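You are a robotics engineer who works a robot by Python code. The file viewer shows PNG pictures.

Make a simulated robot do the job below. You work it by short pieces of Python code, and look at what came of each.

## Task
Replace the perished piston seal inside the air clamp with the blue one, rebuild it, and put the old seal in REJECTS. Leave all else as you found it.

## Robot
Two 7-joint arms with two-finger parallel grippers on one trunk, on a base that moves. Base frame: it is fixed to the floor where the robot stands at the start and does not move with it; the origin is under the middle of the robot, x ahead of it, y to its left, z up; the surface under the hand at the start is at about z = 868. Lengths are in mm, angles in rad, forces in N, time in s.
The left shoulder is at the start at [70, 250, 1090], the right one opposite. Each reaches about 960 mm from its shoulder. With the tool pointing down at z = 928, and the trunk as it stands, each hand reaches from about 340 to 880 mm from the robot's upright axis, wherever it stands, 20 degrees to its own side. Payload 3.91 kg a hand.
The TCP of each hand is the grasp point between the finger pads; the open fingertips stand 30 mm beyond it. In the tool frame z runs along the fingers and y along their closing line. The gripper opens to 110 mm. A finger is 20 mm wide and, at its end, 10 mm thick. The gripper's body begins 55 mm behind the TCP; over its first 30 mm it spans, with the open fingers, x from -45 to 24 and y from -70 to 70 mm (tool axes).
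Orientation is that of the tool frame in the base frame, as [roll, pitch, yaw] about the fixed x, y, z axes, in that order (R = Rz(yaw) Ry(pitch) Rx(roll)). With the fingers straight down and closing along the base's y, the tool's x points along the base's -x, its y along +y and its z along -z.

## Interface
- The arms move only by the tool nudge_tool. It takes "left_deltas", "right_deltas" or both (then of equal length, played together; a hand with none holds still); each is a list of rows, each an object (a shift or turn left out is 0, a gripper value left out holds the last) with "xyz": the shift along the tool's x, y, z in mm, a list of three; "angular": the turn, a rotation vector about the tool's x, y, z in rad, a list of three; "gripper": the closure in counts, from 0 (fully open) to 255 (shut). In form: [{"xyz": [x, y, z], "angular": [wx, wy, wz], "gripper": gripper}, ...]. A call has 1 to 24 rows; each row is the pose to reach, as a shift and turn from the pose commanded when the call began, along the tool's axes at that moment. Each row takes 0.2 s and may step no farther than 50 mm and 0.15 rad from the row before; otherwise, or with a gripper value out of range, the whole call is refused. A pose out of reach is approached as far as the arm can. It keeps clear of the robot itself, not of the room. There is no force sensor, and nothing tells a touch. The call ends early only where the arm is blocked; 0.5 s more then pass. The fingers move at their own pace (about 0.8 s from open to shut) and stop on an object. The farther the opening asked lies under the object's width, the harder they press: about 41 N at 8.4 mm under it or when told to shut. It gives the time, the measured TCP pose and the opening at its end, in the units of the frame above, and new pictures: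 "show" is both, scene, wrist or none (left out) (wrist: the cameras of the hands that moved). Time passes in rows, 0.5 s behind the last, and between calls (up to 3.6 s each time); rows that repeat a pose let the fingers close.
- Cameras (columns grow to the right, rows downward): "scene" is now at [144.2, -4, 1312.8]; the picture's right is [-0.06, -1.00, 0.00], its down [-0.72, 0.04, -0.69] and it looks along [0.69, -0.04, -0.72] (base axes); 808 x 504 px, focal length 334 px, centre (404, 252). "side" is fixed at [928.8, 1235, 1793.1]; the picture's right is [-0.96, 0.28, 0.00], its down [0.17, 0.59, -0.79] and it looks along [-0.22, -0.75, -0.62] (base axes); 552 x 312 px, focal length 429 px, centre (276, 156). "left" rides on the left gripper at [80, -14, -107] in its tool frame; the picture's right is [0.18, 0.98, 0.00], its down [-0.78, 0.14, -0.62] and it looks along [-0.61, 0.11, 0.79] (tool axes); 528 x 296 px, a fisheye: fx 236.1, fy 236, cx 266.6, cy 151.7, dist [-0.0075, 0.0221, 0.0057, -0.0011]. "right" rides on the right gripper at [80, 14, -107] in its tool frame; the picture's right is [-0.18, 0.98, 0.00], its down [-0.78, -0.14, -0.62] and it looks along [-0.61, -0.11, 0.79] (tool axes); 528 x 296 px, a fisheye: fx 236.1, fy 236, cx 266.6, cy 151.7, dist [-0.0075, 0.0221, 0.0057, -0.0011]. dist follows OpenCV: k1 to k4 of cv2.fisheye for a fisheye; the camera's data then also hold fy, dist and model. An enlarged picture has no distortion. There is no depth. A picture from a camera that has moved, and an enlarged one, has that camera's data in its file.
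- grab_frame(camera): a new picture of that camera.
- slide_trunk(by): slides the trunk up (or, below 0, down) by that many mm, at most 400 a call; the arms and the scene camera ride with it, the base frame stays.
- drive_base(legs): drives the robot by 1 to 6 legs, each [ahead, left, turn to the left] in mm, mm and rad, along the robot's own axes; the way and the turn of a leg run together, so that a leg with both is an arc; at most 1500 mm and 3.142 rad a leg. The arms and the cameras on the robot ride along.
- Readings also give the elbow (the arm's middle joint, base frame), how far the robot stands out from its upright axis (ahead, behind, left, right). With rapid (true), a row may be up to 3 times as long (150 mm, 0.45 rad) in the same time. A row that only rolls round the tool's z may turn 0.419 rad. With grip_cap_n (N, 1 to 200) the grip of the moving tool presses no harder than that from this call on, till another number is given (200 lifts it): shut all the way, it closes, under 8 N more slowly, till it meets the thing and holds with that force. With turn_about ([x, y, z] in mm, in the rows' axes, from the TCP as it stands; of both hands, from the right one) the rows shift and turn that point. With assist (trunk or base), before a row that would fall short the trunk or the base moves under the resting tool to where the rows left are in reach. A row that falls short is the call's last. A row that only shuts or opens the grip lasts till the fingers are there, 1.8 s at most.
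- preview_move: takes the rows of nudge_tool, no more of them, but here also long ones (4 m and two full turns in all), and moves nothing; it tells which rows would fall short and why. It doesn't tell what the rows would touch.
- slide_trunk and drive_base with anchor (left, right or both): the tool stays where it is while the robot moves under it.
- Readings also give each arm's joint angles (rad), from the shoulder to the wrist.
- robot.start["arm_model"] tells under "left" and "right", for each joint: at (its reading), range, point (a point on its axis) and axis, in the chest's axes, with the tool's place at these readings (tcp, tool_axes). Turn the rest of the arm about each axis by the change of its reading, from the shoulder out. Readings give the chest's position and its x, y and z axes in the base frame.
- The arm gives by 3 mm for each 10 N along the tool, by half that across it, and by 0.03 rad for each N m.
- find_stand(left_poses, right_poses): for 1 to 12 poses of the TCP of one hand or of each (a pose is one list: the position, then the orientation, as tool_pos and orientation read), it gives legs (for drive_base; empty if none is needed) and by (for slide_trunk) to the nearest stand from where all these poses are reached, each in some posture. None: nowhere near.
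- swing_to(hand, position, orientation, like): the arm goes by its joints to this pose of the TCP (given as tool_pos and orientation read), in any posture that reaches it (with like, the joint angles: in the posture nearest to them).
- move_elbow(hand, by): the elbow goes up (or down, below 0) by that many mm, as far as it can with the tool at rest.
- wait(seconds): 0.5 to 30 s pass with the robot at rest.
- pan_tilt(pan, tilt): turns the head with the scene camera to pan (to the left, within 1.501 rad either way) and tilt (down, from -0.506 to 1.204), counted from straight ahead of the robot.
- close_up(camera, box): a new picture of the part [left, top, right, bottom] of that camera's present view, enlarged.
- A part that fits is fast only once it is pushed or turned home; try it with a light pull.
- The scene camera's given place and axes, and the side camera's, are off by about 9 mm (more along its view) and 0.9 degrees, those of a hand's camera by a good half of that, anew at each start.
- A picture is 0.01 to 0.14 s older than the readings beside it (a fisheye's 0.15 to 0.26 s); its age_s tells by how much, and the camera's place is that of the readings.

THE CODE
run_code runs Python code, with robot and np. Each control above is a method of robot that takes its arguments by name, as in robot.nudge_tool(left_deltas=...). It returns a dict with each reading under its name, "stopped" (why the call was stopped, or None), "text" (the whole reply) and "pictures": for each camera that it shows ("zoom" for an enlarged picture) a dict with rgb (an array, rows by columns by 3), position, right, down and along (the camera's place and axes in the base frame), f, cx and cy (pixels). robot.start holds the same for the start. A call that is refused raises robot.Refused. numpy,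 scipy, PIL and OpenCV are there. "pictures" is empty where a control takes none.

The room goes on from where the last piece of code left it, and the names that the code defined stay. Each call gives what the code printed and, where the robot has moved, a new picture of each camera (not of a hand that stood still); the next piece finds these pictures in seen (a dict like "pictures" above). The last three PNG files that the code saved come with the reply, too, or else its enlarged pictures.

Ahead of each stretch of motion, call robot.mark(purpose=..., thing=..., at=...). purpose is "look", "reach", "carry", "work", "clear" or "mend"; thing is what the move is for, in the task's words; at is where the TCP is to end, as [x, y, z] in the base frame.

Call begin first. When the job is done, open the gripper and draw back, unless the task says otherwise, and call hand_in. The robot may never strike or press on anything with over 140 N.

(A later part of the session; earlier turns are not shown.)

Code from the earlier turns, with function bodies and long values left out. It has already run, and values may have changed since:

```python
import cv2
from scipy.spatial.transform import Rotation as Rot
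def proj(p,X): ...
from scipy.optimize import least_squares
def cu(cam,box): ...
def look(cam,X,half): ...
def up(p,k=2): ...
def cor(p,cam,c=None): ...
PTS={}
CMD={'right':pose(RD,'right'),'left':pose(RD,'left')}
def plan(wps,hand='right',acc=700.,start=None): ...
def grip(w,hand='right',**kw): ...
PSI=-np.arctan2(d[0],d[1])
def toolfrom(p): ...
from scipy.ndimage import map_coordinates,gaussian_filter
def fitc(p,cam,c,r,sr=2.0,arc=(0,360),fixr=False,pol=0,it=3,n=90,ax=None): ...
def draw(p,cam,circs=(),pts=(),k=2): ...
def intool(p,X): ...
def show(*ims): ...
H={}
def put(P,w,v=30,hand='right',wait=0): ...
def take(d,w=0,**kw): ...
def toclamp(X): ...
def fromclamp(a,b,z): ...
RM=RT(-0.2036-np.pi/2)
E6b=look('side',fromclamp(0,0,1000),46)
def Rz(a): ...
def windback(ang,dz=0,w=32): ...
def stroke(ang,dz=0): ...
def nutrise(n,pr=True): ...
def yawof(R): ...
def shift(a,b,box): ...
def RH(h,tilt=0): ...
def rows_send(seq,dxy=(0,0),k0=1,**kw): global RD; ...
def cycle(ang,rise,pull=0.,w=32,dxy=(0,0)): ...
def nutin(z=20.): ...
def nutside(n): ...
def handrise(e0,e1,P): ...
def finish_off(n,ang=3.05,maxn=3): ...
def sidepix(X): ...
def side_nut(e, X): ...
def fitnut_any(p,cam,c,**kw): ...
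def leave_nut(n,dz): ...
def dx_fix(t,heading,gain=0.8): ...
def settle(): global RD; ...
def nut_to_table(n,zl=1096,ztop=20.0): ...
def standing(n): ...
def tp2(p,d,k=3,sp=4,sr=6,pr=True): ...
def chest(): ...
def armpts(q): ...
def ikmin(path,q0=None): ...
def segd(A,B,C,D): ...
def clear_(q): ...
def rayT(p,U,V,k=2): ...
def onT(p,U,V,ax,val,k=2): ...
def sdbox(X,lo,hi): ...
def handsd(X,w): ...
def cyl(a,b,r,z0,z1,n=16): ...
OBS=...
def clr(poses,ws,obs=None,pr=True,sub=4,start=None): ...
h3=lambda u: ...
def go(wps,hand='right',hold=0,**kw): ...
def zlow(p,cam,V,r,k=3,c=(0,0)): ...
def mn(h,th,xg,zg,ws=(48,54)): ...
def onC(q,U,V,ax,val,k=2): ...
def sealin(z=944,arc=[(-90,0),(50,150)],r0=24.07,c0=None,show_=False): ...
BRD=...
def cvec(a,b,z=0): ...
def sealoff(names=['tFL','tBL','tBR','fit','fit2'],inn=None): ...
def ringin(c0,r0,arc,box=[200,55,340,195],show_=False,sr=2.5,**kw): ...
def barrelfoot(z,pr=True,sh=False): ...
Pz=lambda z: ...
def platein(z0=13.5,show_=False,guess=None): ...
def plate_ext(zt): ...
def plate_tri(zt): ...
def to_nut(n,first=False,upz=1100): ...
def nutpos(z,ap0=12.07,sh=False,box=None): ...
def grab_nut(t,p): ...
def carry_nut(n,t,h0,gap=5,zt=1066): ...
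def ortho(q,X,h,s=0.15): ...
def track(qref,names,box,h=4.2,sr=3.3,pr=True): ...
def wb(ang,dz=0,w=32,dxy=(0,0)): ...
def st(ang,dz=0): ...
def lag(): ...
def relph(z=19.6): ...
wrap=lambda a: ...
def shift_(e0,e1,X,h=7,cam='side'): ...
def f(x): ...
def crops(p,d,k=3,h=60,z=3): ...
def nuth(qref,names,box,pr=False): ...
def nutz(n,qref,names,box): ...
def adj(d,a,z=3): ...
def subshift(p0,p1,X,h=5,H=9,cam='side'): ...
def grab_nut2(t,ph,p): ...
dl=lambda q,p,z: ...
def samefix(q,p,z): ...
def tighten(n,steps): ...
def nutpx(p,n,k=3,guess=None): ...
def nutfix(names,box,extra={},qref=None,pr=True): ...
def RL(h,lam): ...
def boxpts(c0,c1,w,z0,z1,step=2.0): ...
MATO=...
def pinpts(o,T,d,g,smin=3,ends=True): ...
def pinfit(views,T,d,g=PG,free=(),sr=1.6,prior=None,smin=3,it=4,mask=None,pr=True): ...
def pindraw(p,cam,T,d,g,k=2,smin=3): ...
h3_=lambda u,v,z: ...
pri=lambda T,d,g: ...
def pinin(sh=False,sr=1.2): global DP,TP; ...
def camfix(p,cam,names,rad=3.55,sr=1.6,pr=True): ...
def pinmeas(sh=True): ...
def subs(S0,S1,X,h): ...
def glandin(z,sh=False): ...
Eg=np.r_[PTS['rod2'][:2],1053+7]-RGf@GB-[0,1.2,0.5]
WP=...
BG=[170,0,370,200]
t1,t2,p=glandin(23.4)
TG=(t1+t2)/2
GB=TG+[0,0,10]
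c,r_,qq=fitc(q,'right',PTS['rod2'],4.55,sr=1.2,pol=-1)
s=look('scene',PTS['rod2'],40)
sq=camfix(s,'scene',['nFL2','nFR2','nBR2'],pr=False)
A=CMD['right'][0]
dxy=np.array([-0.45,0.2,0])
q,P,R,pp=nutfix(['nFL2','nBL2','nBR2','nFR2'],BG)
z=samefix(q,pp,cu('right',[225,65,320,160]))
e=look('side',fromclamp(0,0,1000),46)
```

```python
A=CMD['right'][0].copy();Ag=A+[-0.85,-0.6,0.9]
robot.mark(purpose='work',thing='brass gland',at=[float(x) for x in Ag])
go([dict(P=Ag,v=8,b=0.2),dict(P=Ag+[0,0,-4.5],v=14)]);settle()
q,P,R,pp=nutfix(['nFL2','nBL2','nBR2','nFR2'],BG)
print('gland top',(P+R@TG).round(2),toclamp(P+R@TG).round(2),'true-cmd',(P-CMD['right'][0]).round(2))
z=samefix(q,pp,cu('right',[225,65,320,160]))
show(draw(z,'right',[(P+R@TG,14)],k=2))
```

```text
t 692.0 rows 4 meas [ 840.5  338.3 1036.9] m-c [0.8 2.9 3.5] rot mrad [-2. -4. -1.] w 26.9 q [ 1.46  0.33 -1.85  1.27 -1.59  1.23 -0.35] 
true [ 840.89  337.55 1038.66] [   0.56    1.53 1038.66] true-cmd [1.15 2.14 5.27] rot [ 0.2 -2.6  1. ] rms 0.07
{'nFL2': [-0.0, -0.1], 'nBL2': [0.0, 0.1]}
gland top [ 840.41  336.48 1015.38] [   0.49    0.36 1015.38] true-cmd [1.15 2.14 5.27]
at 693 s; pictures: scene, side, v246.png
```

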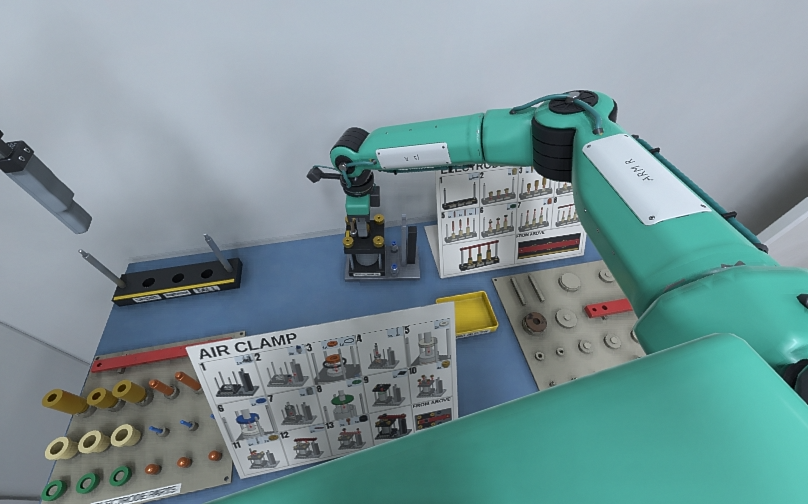

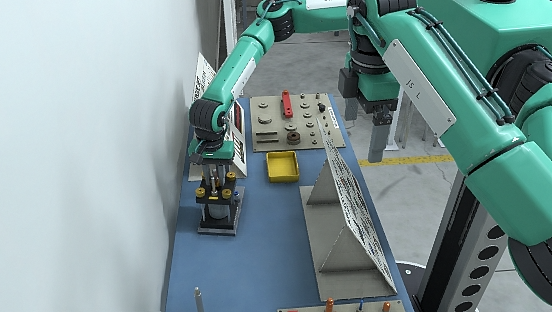

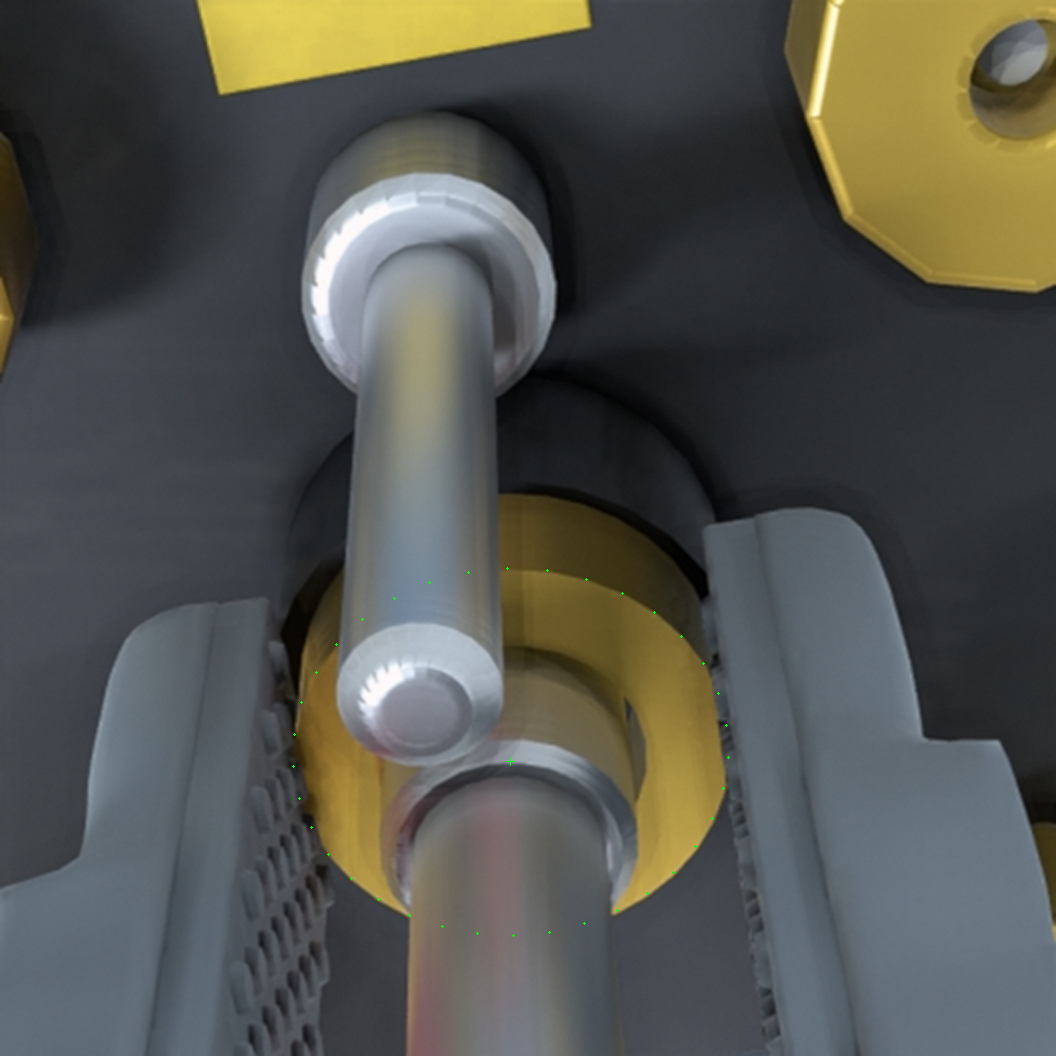

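```python
print(H['lever_pin'][0],yawof(H['lever_pin'][1]),yawof(RM),H['cap'][0],yawof(H['cap'][1]))
LC=np.array([463,-195,895.])
s=look('scene',LC,60);e=look('side',LC,46)
pts=[PTS[n] for n in('r1a','r1b','r2a','r2b','hCap','hOP','hGl')]
show(draw(s,'scene',[],pts,k=2));show(draw(e,'side',[],pts,k=3))
for n in ('lBL','lBR','lFL','lFR','op','cap','gp'): print(n,toclamp(PTS[n]).round(2))
```

```text
[ 448.26 -263.76  929.  ] 1.3671963267948966 1.3671963267948966 [ 336.52 -128.73  911.06] 1.2038240789158894
lBL [  13.85   39.74 1040.72]
lBR [  13.79 -131.92 1040.64]
lFL [ -13.71   39.74 1040.65]
lFR [ -13.55 -132.15 1040.62]
op [  -0.02 -118.26 1054.49]
cap [  -0.11   -0.56 1058.32]
gp [  -0.09   26.58 1048.38]
at 693 s; pictures: v247.png, v248.png
```

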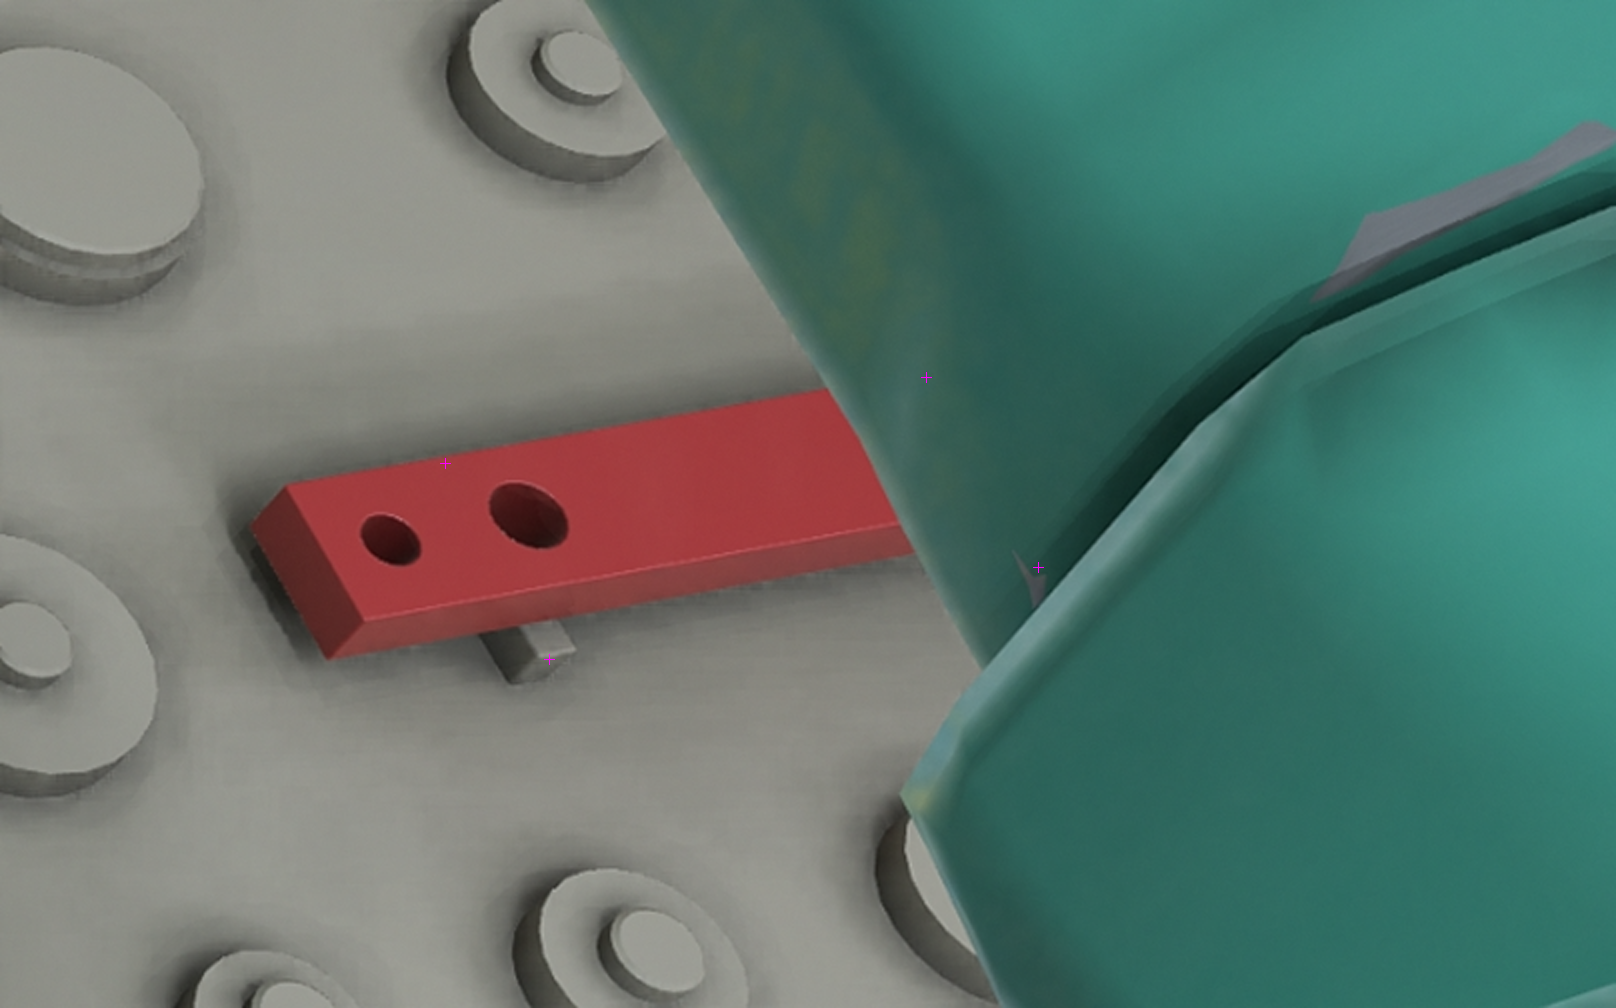

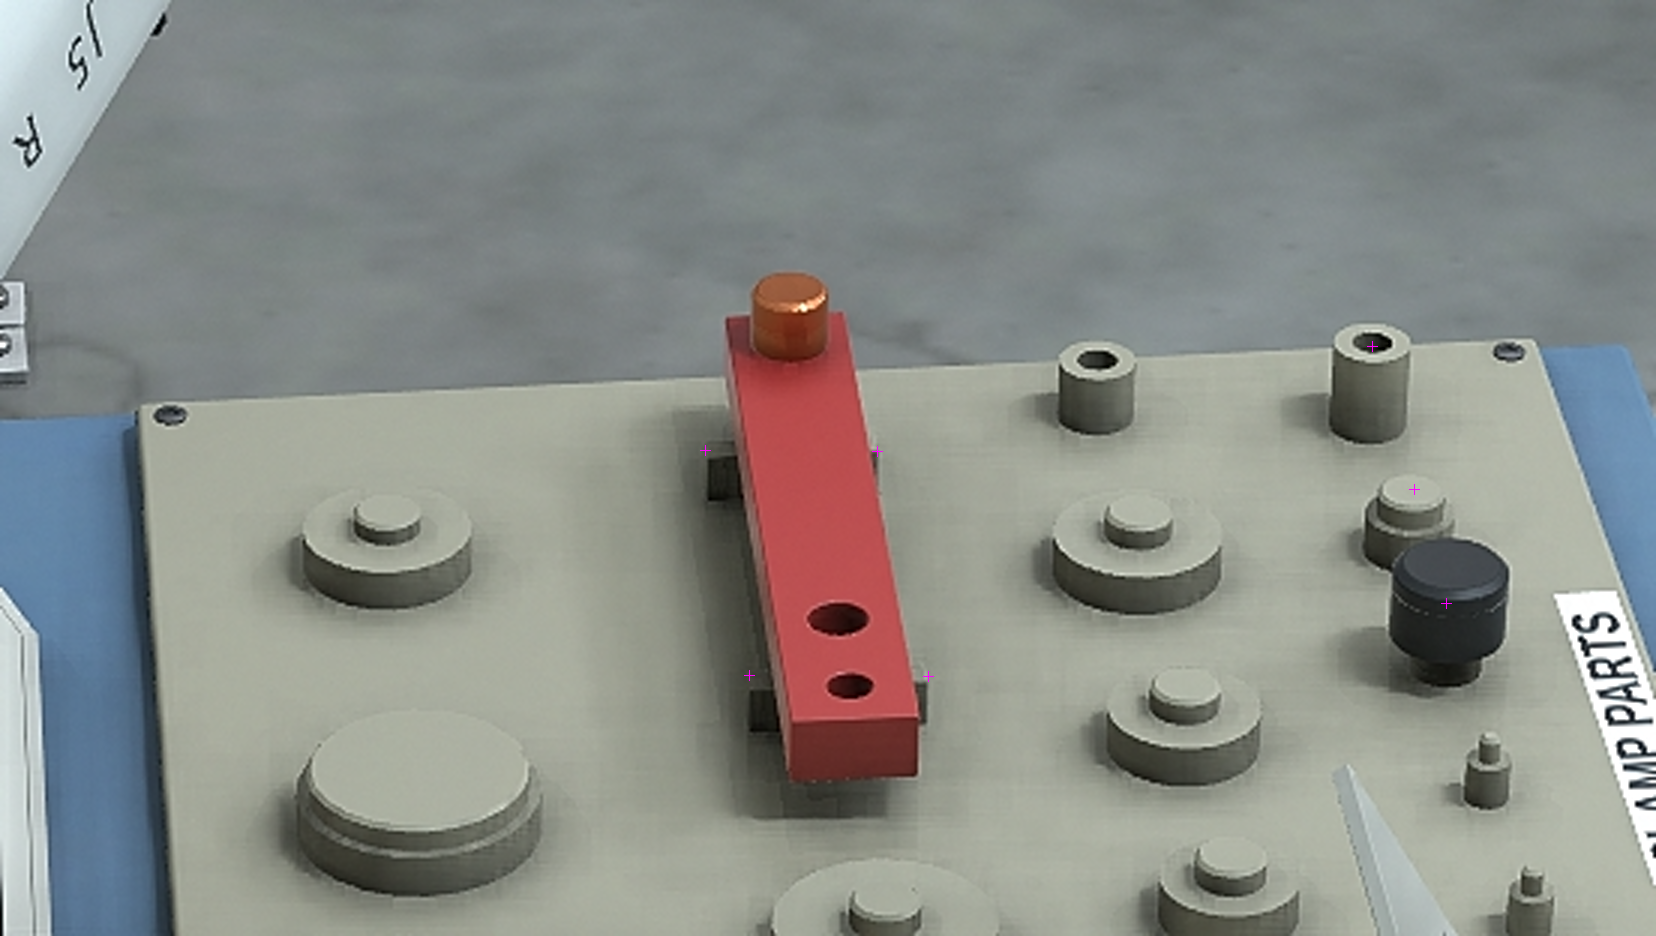

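```python
hL=1.367;uL=np.array([np.cos(hL),np.sin(hL),0]);RLv=RH(hL)
Lp=np.array([448.3,-263.3,906.0])+uL*90;Lpre=Lp+[0,0,30];print(Lp)
Ae=Ag+[0,0,0.0];R0=CMD['right'][1]
WP=[dict(P=Ae+[0,0,62],b=28,v=170),dict(P=[700,170,1108],R=RH(1.25),b=100,w=46),dict(P=Lpre+[20,25,75],R=RLv,b=70),dict(P=Lpre,v=180)]
ps,gs=plan(WP,start=(Ae,R0));print(len(ps));o=clr(ps,44,{**OBS,**BRD,**MATO},start=(Ae,R0));print(np.round(ikmin(ps)[-1],2))
```

```text
[ 466.51 -175.16  906.  ]
18
{'rod': (13.7, 'tip', 0), 'fork': (36.1, 'tip', 3), 'tFL': (14.2, 'tip', 0), 'tBL': (14.7, 'tip', 0), 'tFR': (12.9, 'tip', 0), 'tBR': (12.6, 'tip', 0), 'plate': (22.3, 'tip', 0), 'gpin': (21.7, 'tip', 0), 'elb': (65.5, 'tip', 5), 'airb': (137.9, 'body', 7), 'wall': (84.7, 'body', 0), 'airs': (161.8, 'body', 6), 'rail': (141.2, 'tip', 12), 'rail2': (128.2, 'tip', 13), 'tray': (156.9, 'tip', 9), 'old': (124.2, 'tip', 12)}
[ 1.39  1.55 -2.16  1.64 -1.65  0.8  -1.35]
at 693 s; pictures: none, as the robot has not moved
```

```python
robot.mark(purpose='clear',thing='brass gland',at=[float(x) for x in Ae+[0,0,62]])
put(Ae,42,v=20)
robot.mark(purpose='reach',thing='red lever',at=[float(x) for x in Lp])
go(WP);settle()
BL_=[170,0,370,200];p=cu('right',BL_);P,R=toolfrom(p)
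h0_=Lp+uL*28.3;h0_[2]=896;h1_=h0_+uL*27
c0,r0,q0=fitc(p,'right',h0_,6.6,sr=3.0,pol=1);c1,r1,q1=fitc(p,'right',h1_,4.6,sr=3.0,pol=1)
print(c0,r0,q0,c1,r1,q1,np.linalg.norm(c1-c0),intool(p,c0),intool(p,c1))
show(draw(p,'right',[(c0,r0),(c1,r1)],k=3))
e=look('side',fromclamp(0,0,1000),46);show(up(E6b,2)[100:,250:850],up(e,2)[100:,250:850])
```

```text
t 693.5 rows 3 meas [ 840.3  337.3 1037.2] m-c [ 0.6  1.9 -0.7] rot mrad [-1. -3. -1.] w 41.6 q [ 1.46  0.33 -1.85  1.28 -1.59  1.24 -0.35] 
t 698.2 rows 18 meas [ 469.1 -174.8  935.8] m-c [ 2.6  0.4 -0.2] rot mrad [ 2. -2. -0.] w 45.9 q [ 1.28  1.55 -2.05  1.65 -1.66  0.8  -1.34] 
[ 475.28 -145.19  896.  ] 6.645982213151649 0.9333333333333333 [ 480.99 -119.02  896.  ] 5.15639589127136 0.9222222222222223 26.783894103818913 [29.39 -0.68 40.14] [56.17 -0.37 40.22]
at 699 s; pictures: scene, right, side, v249.png, v250.png
```

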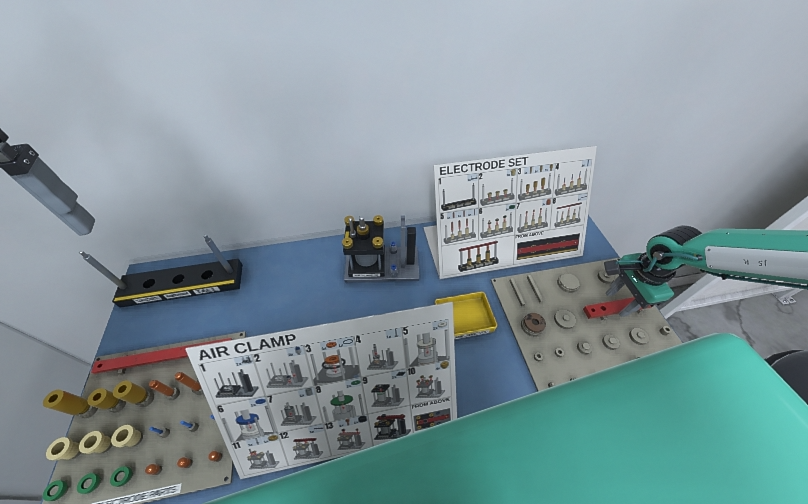

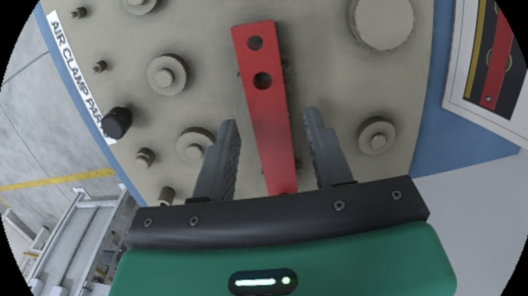

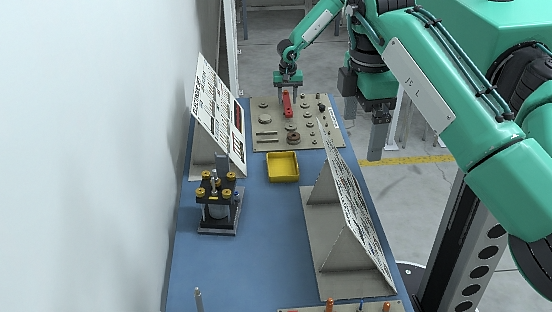

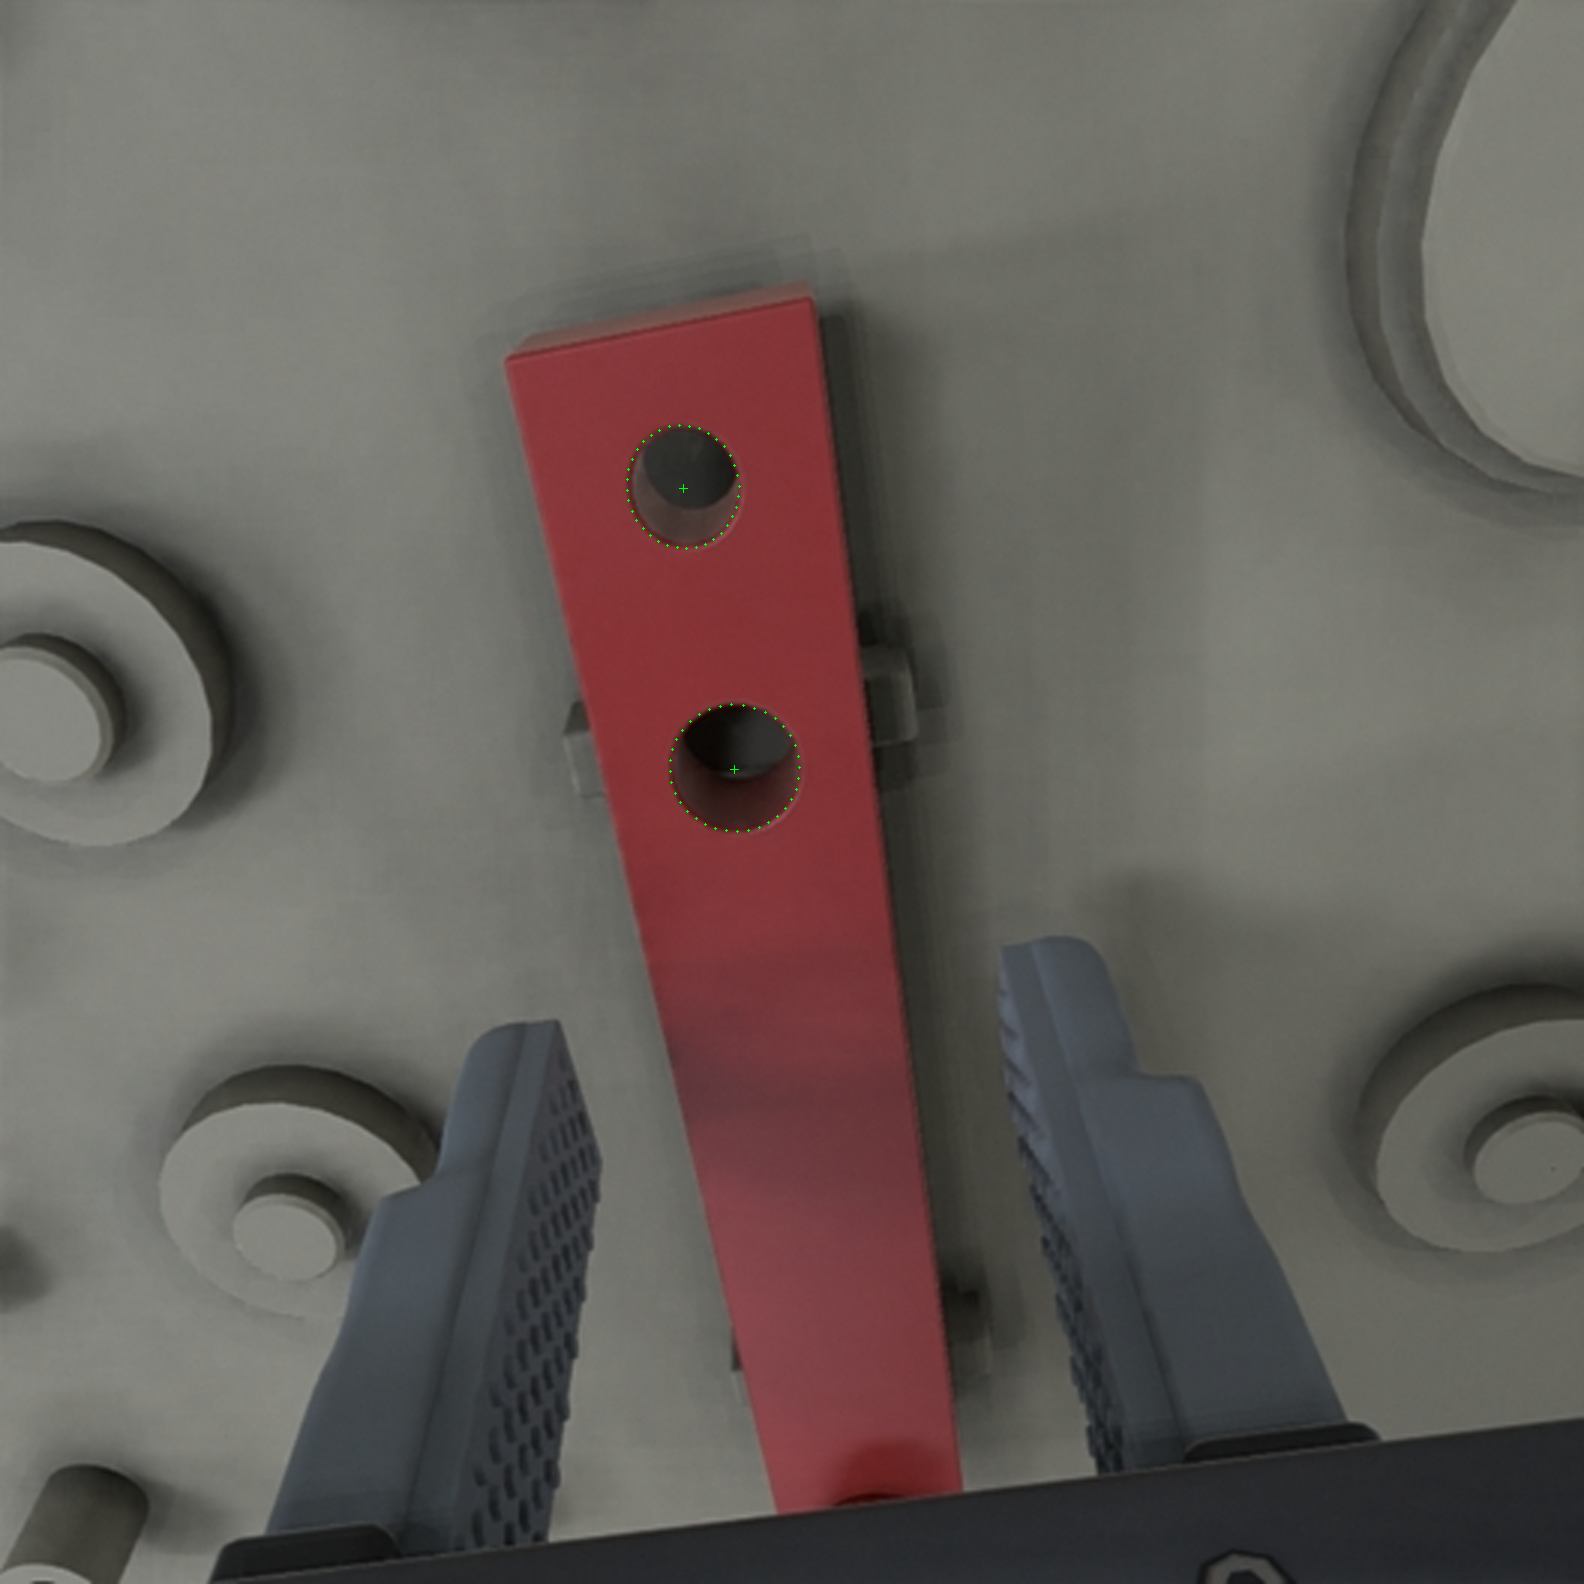

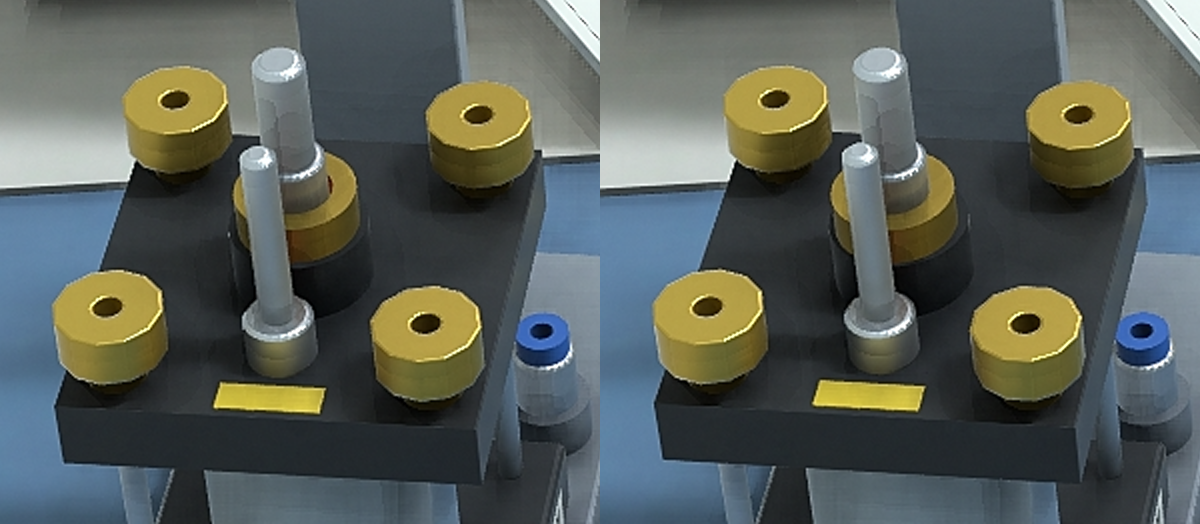

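```python
LG=dict(w=14.0,end=40.0,r0=6.62,r1=5.1,d=27.0)
def levmodel(g,xmin):
    X=[];N=[]
    for x in np.linspace(xmin,g['end']-2,40):
        for sg in(1,-1): X.append([x,sg*g['w'],0]);N.append([0,sg,0])
    for y in np.linspace(-11,11,8): X.append([g['end'],y,0]);N.append([1,0,0])
    for cx,r in((0,g['r0']),(g['d'],g['r1'])):
        for a in np.radians(np.arange(0,360,15)): X.append([cx+r*np.cos(a),r*np.sin(a),0]);N.append([-np.cos(a),-np.sin(a),0])
    return np.array(X,float),np.array(N,float)
def levfit(p,t,Rl,g=LG,xmin=-95,free=(),sr=1.6,it=4,pr=True,skip=None,tiltw=8):
    """lever frame in tool: origin = rod hole centre on top face, x toward the guide hole, z down"""
    P,R=toolfrom(p);Q=cor(p,'right');rgb=gaussian_filter(p['rgb'].astype(float),(0.8,0.8,0));red=rgb[...,0]-0.5*(rgb[...,1]+rgb[...,2]);g=dict(g);t=np.array(t,float);Rl0=Rl
    W=lambda X,t,Rl:P+(t+X@Rl.T)@R.T
    for k in range(it):
        X,N=levmodel(g,xmin);uv=proj(Q,W(X,t,Rl));n2=proj(Q,W(X+N*.5,t,Rl))-uv;sc=np.linalg.norm(n2,axis=1)*2;n2/=np.linalg.norm(n2,axis=1)[:,None]
        tt_=np.linspace(-sr,sr,61);S=uv[:,None]+n2[:,None]*(tt_[None,:]*sc[:,None])[...,None]
        v=map_coordinates(red,[S[...,1],S[...,0]],order=1,mode='nearest');gr=-np.gradient(v,axis=1);j=gr.argmax(1);E=S[np.arange(len(j)),j]
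        w=np.sqrt(np.clip(gr.max(1)/np.median(gr.max(1)),0,1.2))*(j>0)*(j<60)*(uv[:,1]>2)*(uv[:,1]<red.shape[0]-2)
        if skip is not None: w=w*~skip(X)
        def un(x):
            gg=dict(g)
            for i,n in enumerate(free): gg[n]=g[n]+x[6+i]
            return t+x[:3],Rot.from_rotvec(x[3:6]/100).as_matrix()@Rl,gg
        def f(x):
            t_,R_,g_=un(x);rv=Rot.from_matrix(R_@Rl0.T).as_rotvec()
            return np.r_[w*((proj(Q,W(levmodel(g_,xmin)[0],t_,R_))-E)*n2).sum(1)/sc,rv[0]*60,rv[1]*tiltw]
        s=least_squares(f,np.zeros(6+len(free)),loss='cauchy',f_scale=0.12);t,Rl,g=un(s.x);sr=max(sr*.55,.45)
    if pr: print('   lever hole in tool',t.round(2),'rot mrad',(Rot.from_matrix(Rl).as_rotvec()*1000).round(1),'inl',round(float(np.mean(np.abs(s.fun)<.15)),2),{n:round(g[n],2) for n in free})
    return t,Rl,g
def levdraw(p,t,Rl,g=LG,xmin=-95,k=3):
    P,R=toolfrom(p);im=up(p,k).copy()
    for u,v in (proj(cor(p,'right'),P+(t+levmodel(g,xmin)[0]@Rl.T)@R.T)+.5)*k-.5: cv2.circle(im,(int(round(u)),int(round(v))),1,(0,255,0),-1)
    return im
tl,Rl,g=levfit(p,intool(p,c0),Rot.from_rotvec([0,0,0.01]).as_matrix(),free=('end','r0','r1','w'))
tl2,Rl2,g2=levfit(p,intool(p,c0),Rot.from_rotvec([0,0,0.01]).as_matrix(),free=('end','r0','r1','d'))
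print('lever dir in base',(R@Rl[:,0]*1000).round(1))
show(levdraw(p,tl,Rl,g))
```

```text
lever hole in tool [28.81 -0.65 41.82] rot mrad [ -0.3 -23.7  11.5] inl 0.88 {'end': np.float64(39.98), 'r0': np.float64(6.6), 'r1': np.float64(5.01), 'w': np.float64(13.95)}
   lever hole in tool [28.55 -0.7  42.48] rot mrad [ -0.3 -17.7  11.7] inl 0.86 {'end': np.float64(40.19), 'r0': np.float64(6.64), 'r1': np.float64(5.03), 'd': np.float64(27.15)}
lever dir in base [213.3 976.8 -20.7]
at 699 s; pictures: v251.png
```

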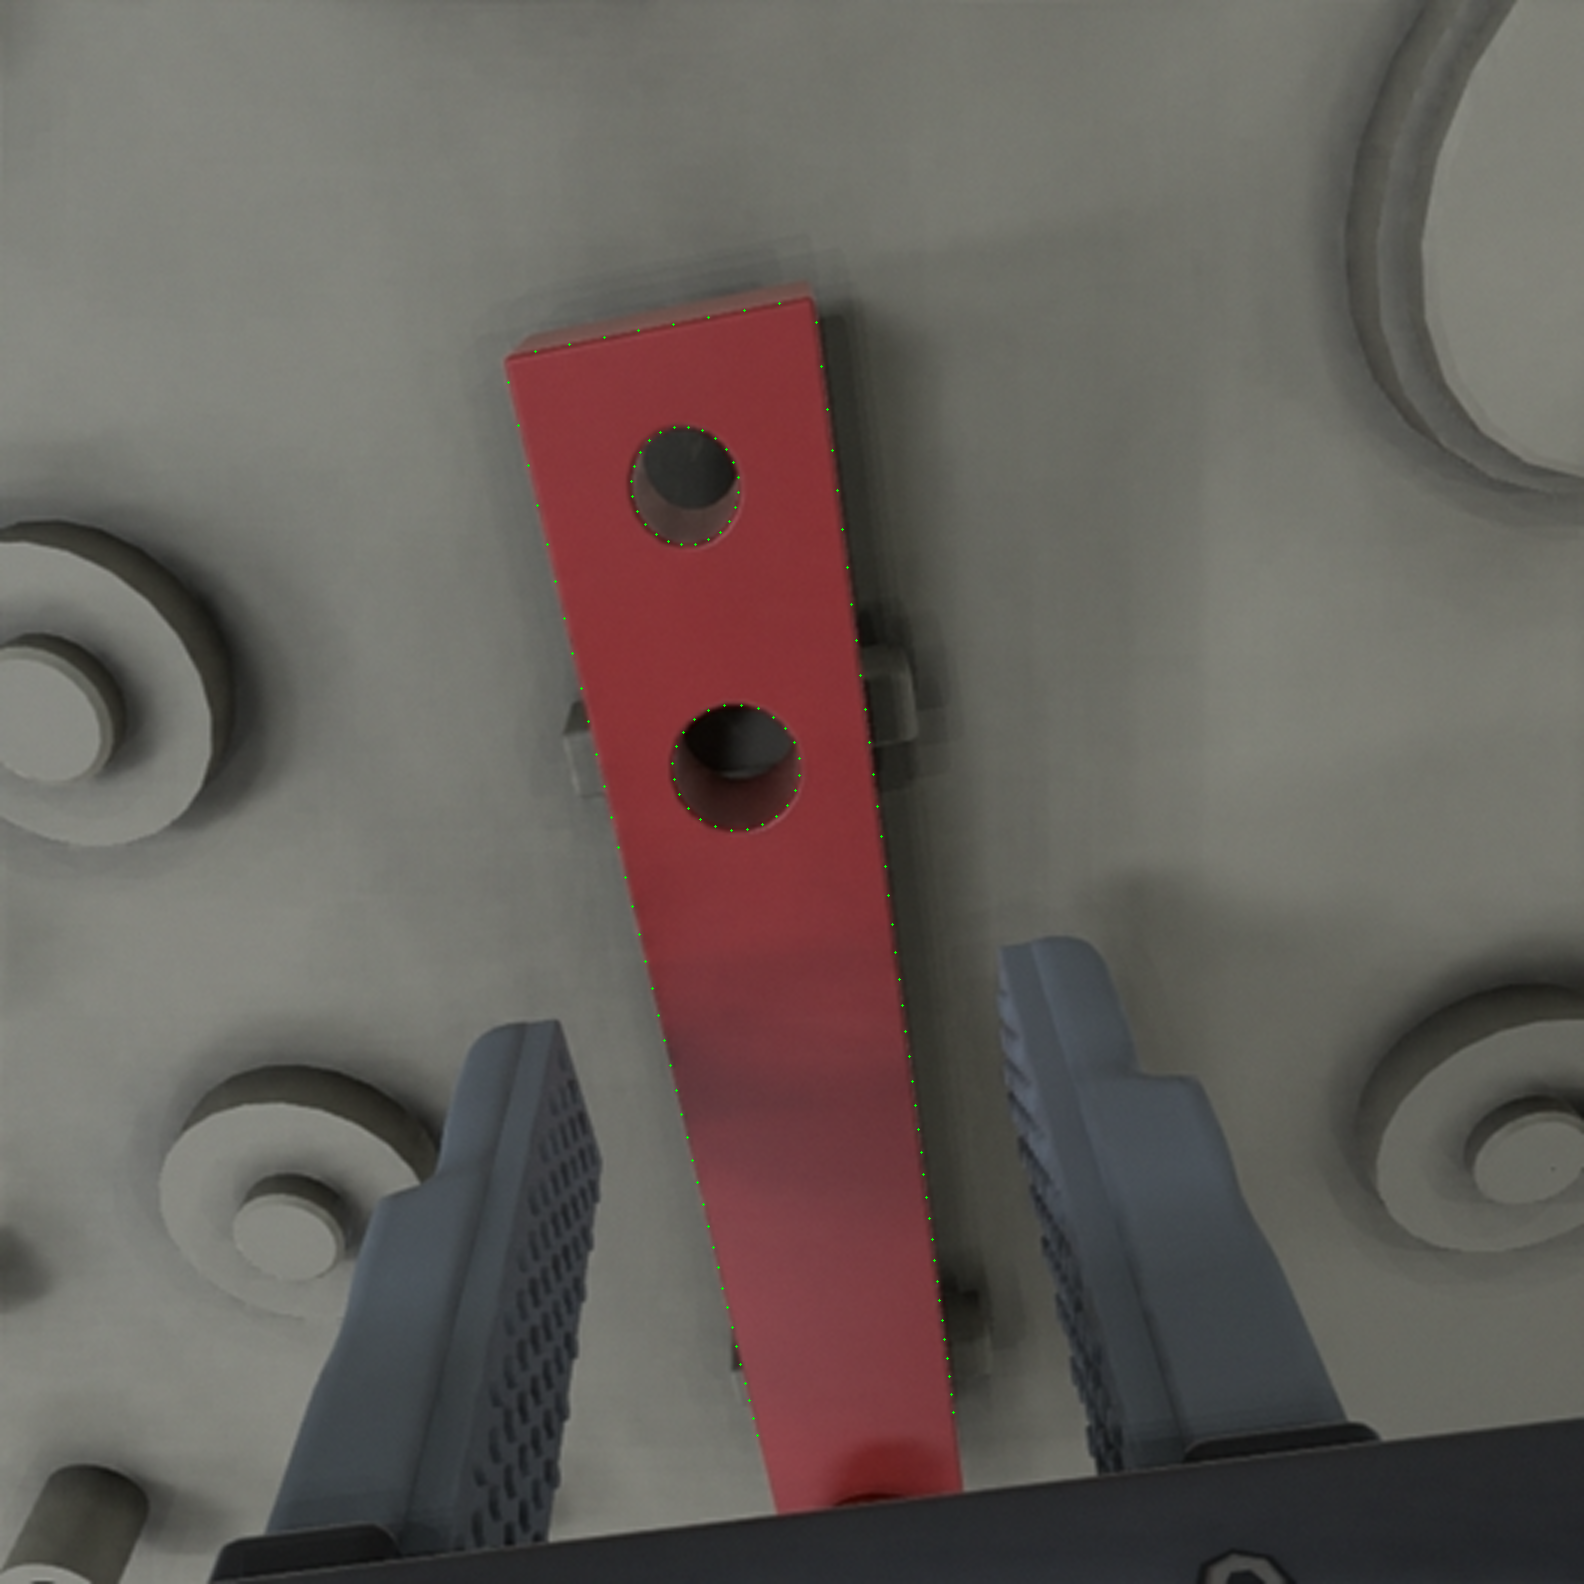

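```python
LG=dict(w=13.97,end=40.05,r0=6.61,r1=5.01,d=27.0)
Rl=Rot.from_rotvec([0,-0.021,0.0115]).as_matrix();tl=np.array([28.7,-0.67,42.0])
Pc,Rc=CMD['right'];Rn=Rc@Rl;Pn=Pc+Rc@(tl-Rl@np.array([28.5,0,10.5]))+[0.8,0,0]
go([dict(P=Pn,R=Rn,v=80)]);settle()
BL_=[170,0,370,200];p=cu('right',BL_)
tl,Rl,g=levfit(p,[28.5,0,10.5],np.eye(3),xmin=-48,sr=2.5)
assert abs(tl[1])<2.0 and abs(tl[2]-10.5)<3
if abs(tl[1])>0.6: take(Rn[:,1]*(tl[1]-28.5*Rl[1,0])*0.9)
else: grip(0)
settle();p=cu('right',BL_);tl,Rl,g=levfit(p,[tl[0],0,tl[2]],np.eye(3),xmin=-48,sr=1.6,skip=lambda X:(X[:,0]<-14)&(X[:,1]>0));show(levdraw(p,tl,Rl,xmin=-48))
```

```text
t 699.7 rows 3 meas [ 468.9 -172.1  904.5] m-c [ 2.5  2.4 -0.6] rot mrad [ 1. -3.  4.] w 45.9 q [ 1.22  1.49 -2.07  1.6  -1.68  0.72 -1.29] 
   lever hole in tool [28.5   0.3  10.95] rot mrad [-0.2  2.3  4.4] inl 0.91 {}
t 700.8 rows 1 meas [ 467.3 -173.   905.6] m-c [0.9 1.5 0.5] rot mrad [ 2. -2.  4.] w 27.4 q [ 1.22  1.49 -2.07  1.6  -1.68  0.72 -1.29] 
   lever hole in tool [29.18 -0.29 11.15] rot mrad [-0.4 -7.4 -4.1] inl 0.89 {}
at 701 s; pictures: scene, right, side, v252.png
```

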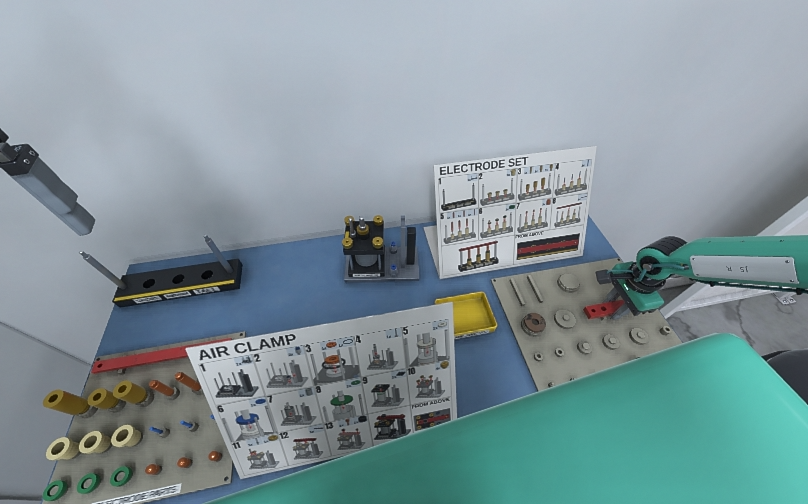

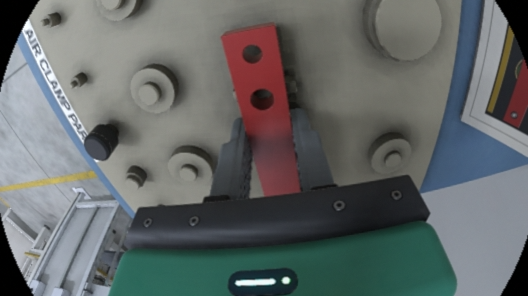

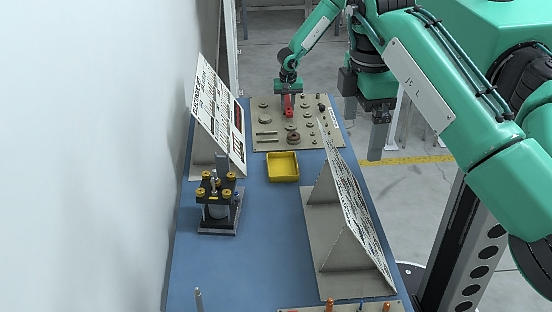

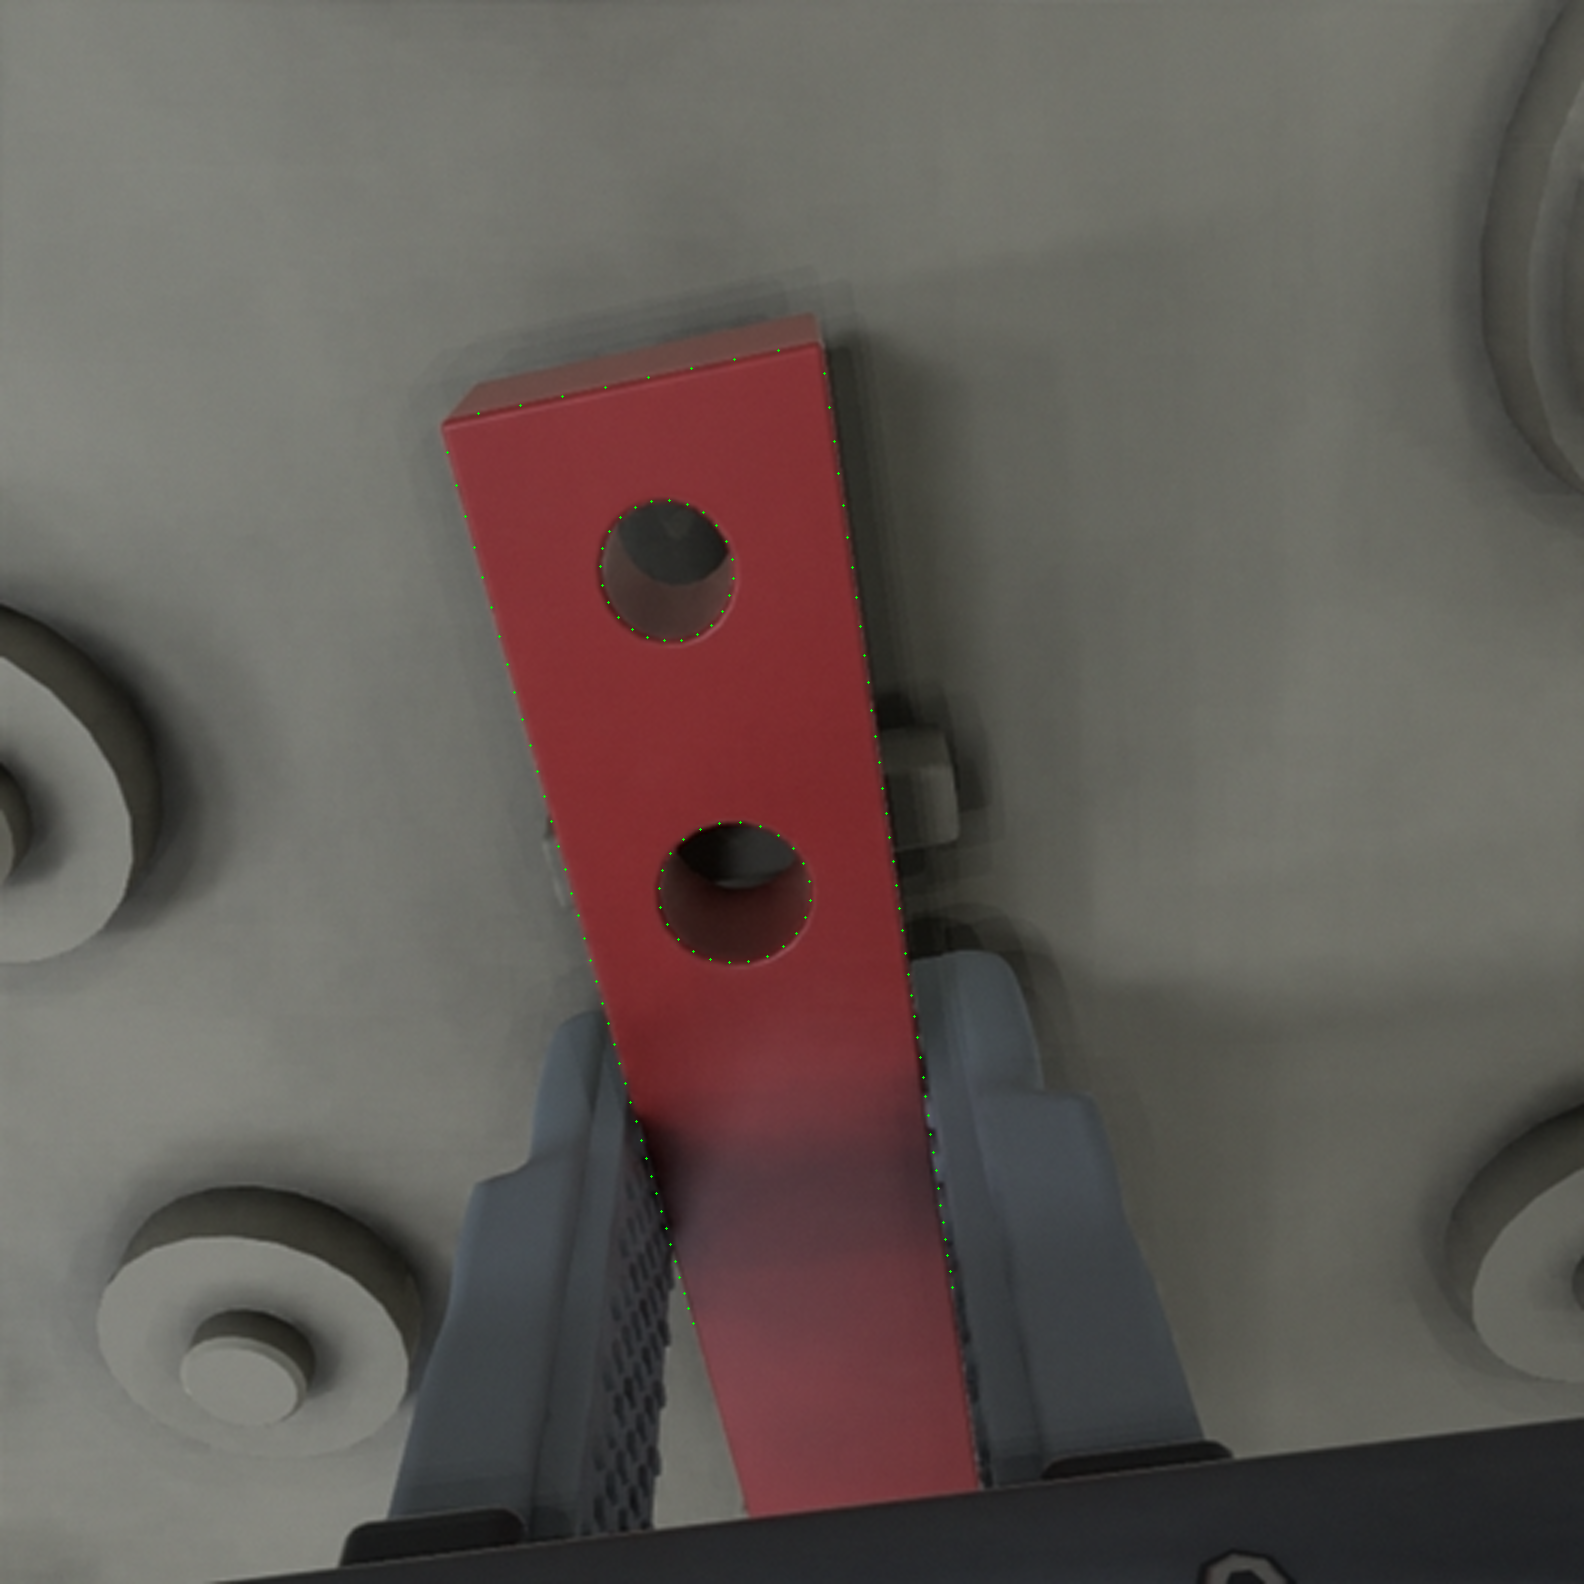

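```python
def levclr(ps,start,obs):
    out={};A=start
    for i,(P,R) in enumerate(ps):
        for t in np.linspace(0,1,5)[1:]:
            Pi=A[0]+(P-A[0])*t;Ri=A[1]@Rot.from_rotvec(Rot.from_matrix(A[1].T@R).as_rotvec()*t).as_matrix()
            for n,X in obs.items():
                Y=((X-Pi)@Ri-tl)@Rl;d=min(sdbox(Y,[-132,-14,0],[40,14,16]).min(),sdbox(Y,[-127,-9,-15],[-109,9,31]).min())
                if n not in out or d<out[n][0]: out[n]=(round(float(d),1),i)
        A=(P,R)
    print(out);return out
Rdes=RH(np.pi/2+PSI);RLf=Rdes@Rl.T
Hc=np.r_[PTS['rod2'][:2]+[0.2,0.0],1053+6+16];EL=Hc-RLf@tl-[-0.6,1.3,0.3];print(EL)
A=CMD['right'][0]
WP=[dict(P=A+[0,0,70],b=45,v=160),dict(P=[660,120,1112],R=RH(1.28),b=130,v=210),dict(P=np.r_[EL[:2]+[-50,-5],1114],R=RLf,b=40,v=210),dict(P=np.r_[EL[:2],1110],b=14,v=130),dict(P=EL,v=70)]
ps,gs=plan(WP);print(len(ps));o=clr(ps,28,{**OBS,**BRD},start=CMD['right']);o=levclr(ps,CMD['right'],{**OBS,**BRD,**MATO})
print(np.round(ikmin(ps)[-1],2))
```

```text
[ 829.77  307.43 1085.64]
21
{'rod': (18.0, 'tip', 20), 'fork': (46.9, 'tip', 16), 'tFL': (64.3, 'tip', 20), 'tBL': (64.2, 'tip', 20), 'tFR': (46.0, 'tip', 20), 'tBR': (46.0, 'tip', 20), 'plate': (66.6, 'tip', 20), 'gpin': (44.5, 'tip', 20), 'elb': (87.3, 'tip', 14), 'airb': (133.0, 'body', 13), 'wall': (88.7, 'body', 20), 'airs': (152.9, 'wrist', 14)}
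{'rod': (5.7, 20), 'fork': (10.7, 20), 'tFL': (50.2, 20), 'tBL': (49.9, 20), 'tFR': (50.2, 20), 'tBR': (49.9, 20), 'plate': (69.7, 20), 'gpin': (9.7, 20), 'elb': (60.4, 20), 'airb': (156.2, 11), 'wall': (124.0, 19), 'airs': (162.3, 12), 'rail': (114.0, 5), 'rail2': (96.2, 0), 'tray': (142.6, 7), 'old': (94.3, 4)}
[ 1.46  0.42 -1.73  1.36 -1.63  1.35 -0.36]
at 701 s; pictures: none, as the robot has not moved
```

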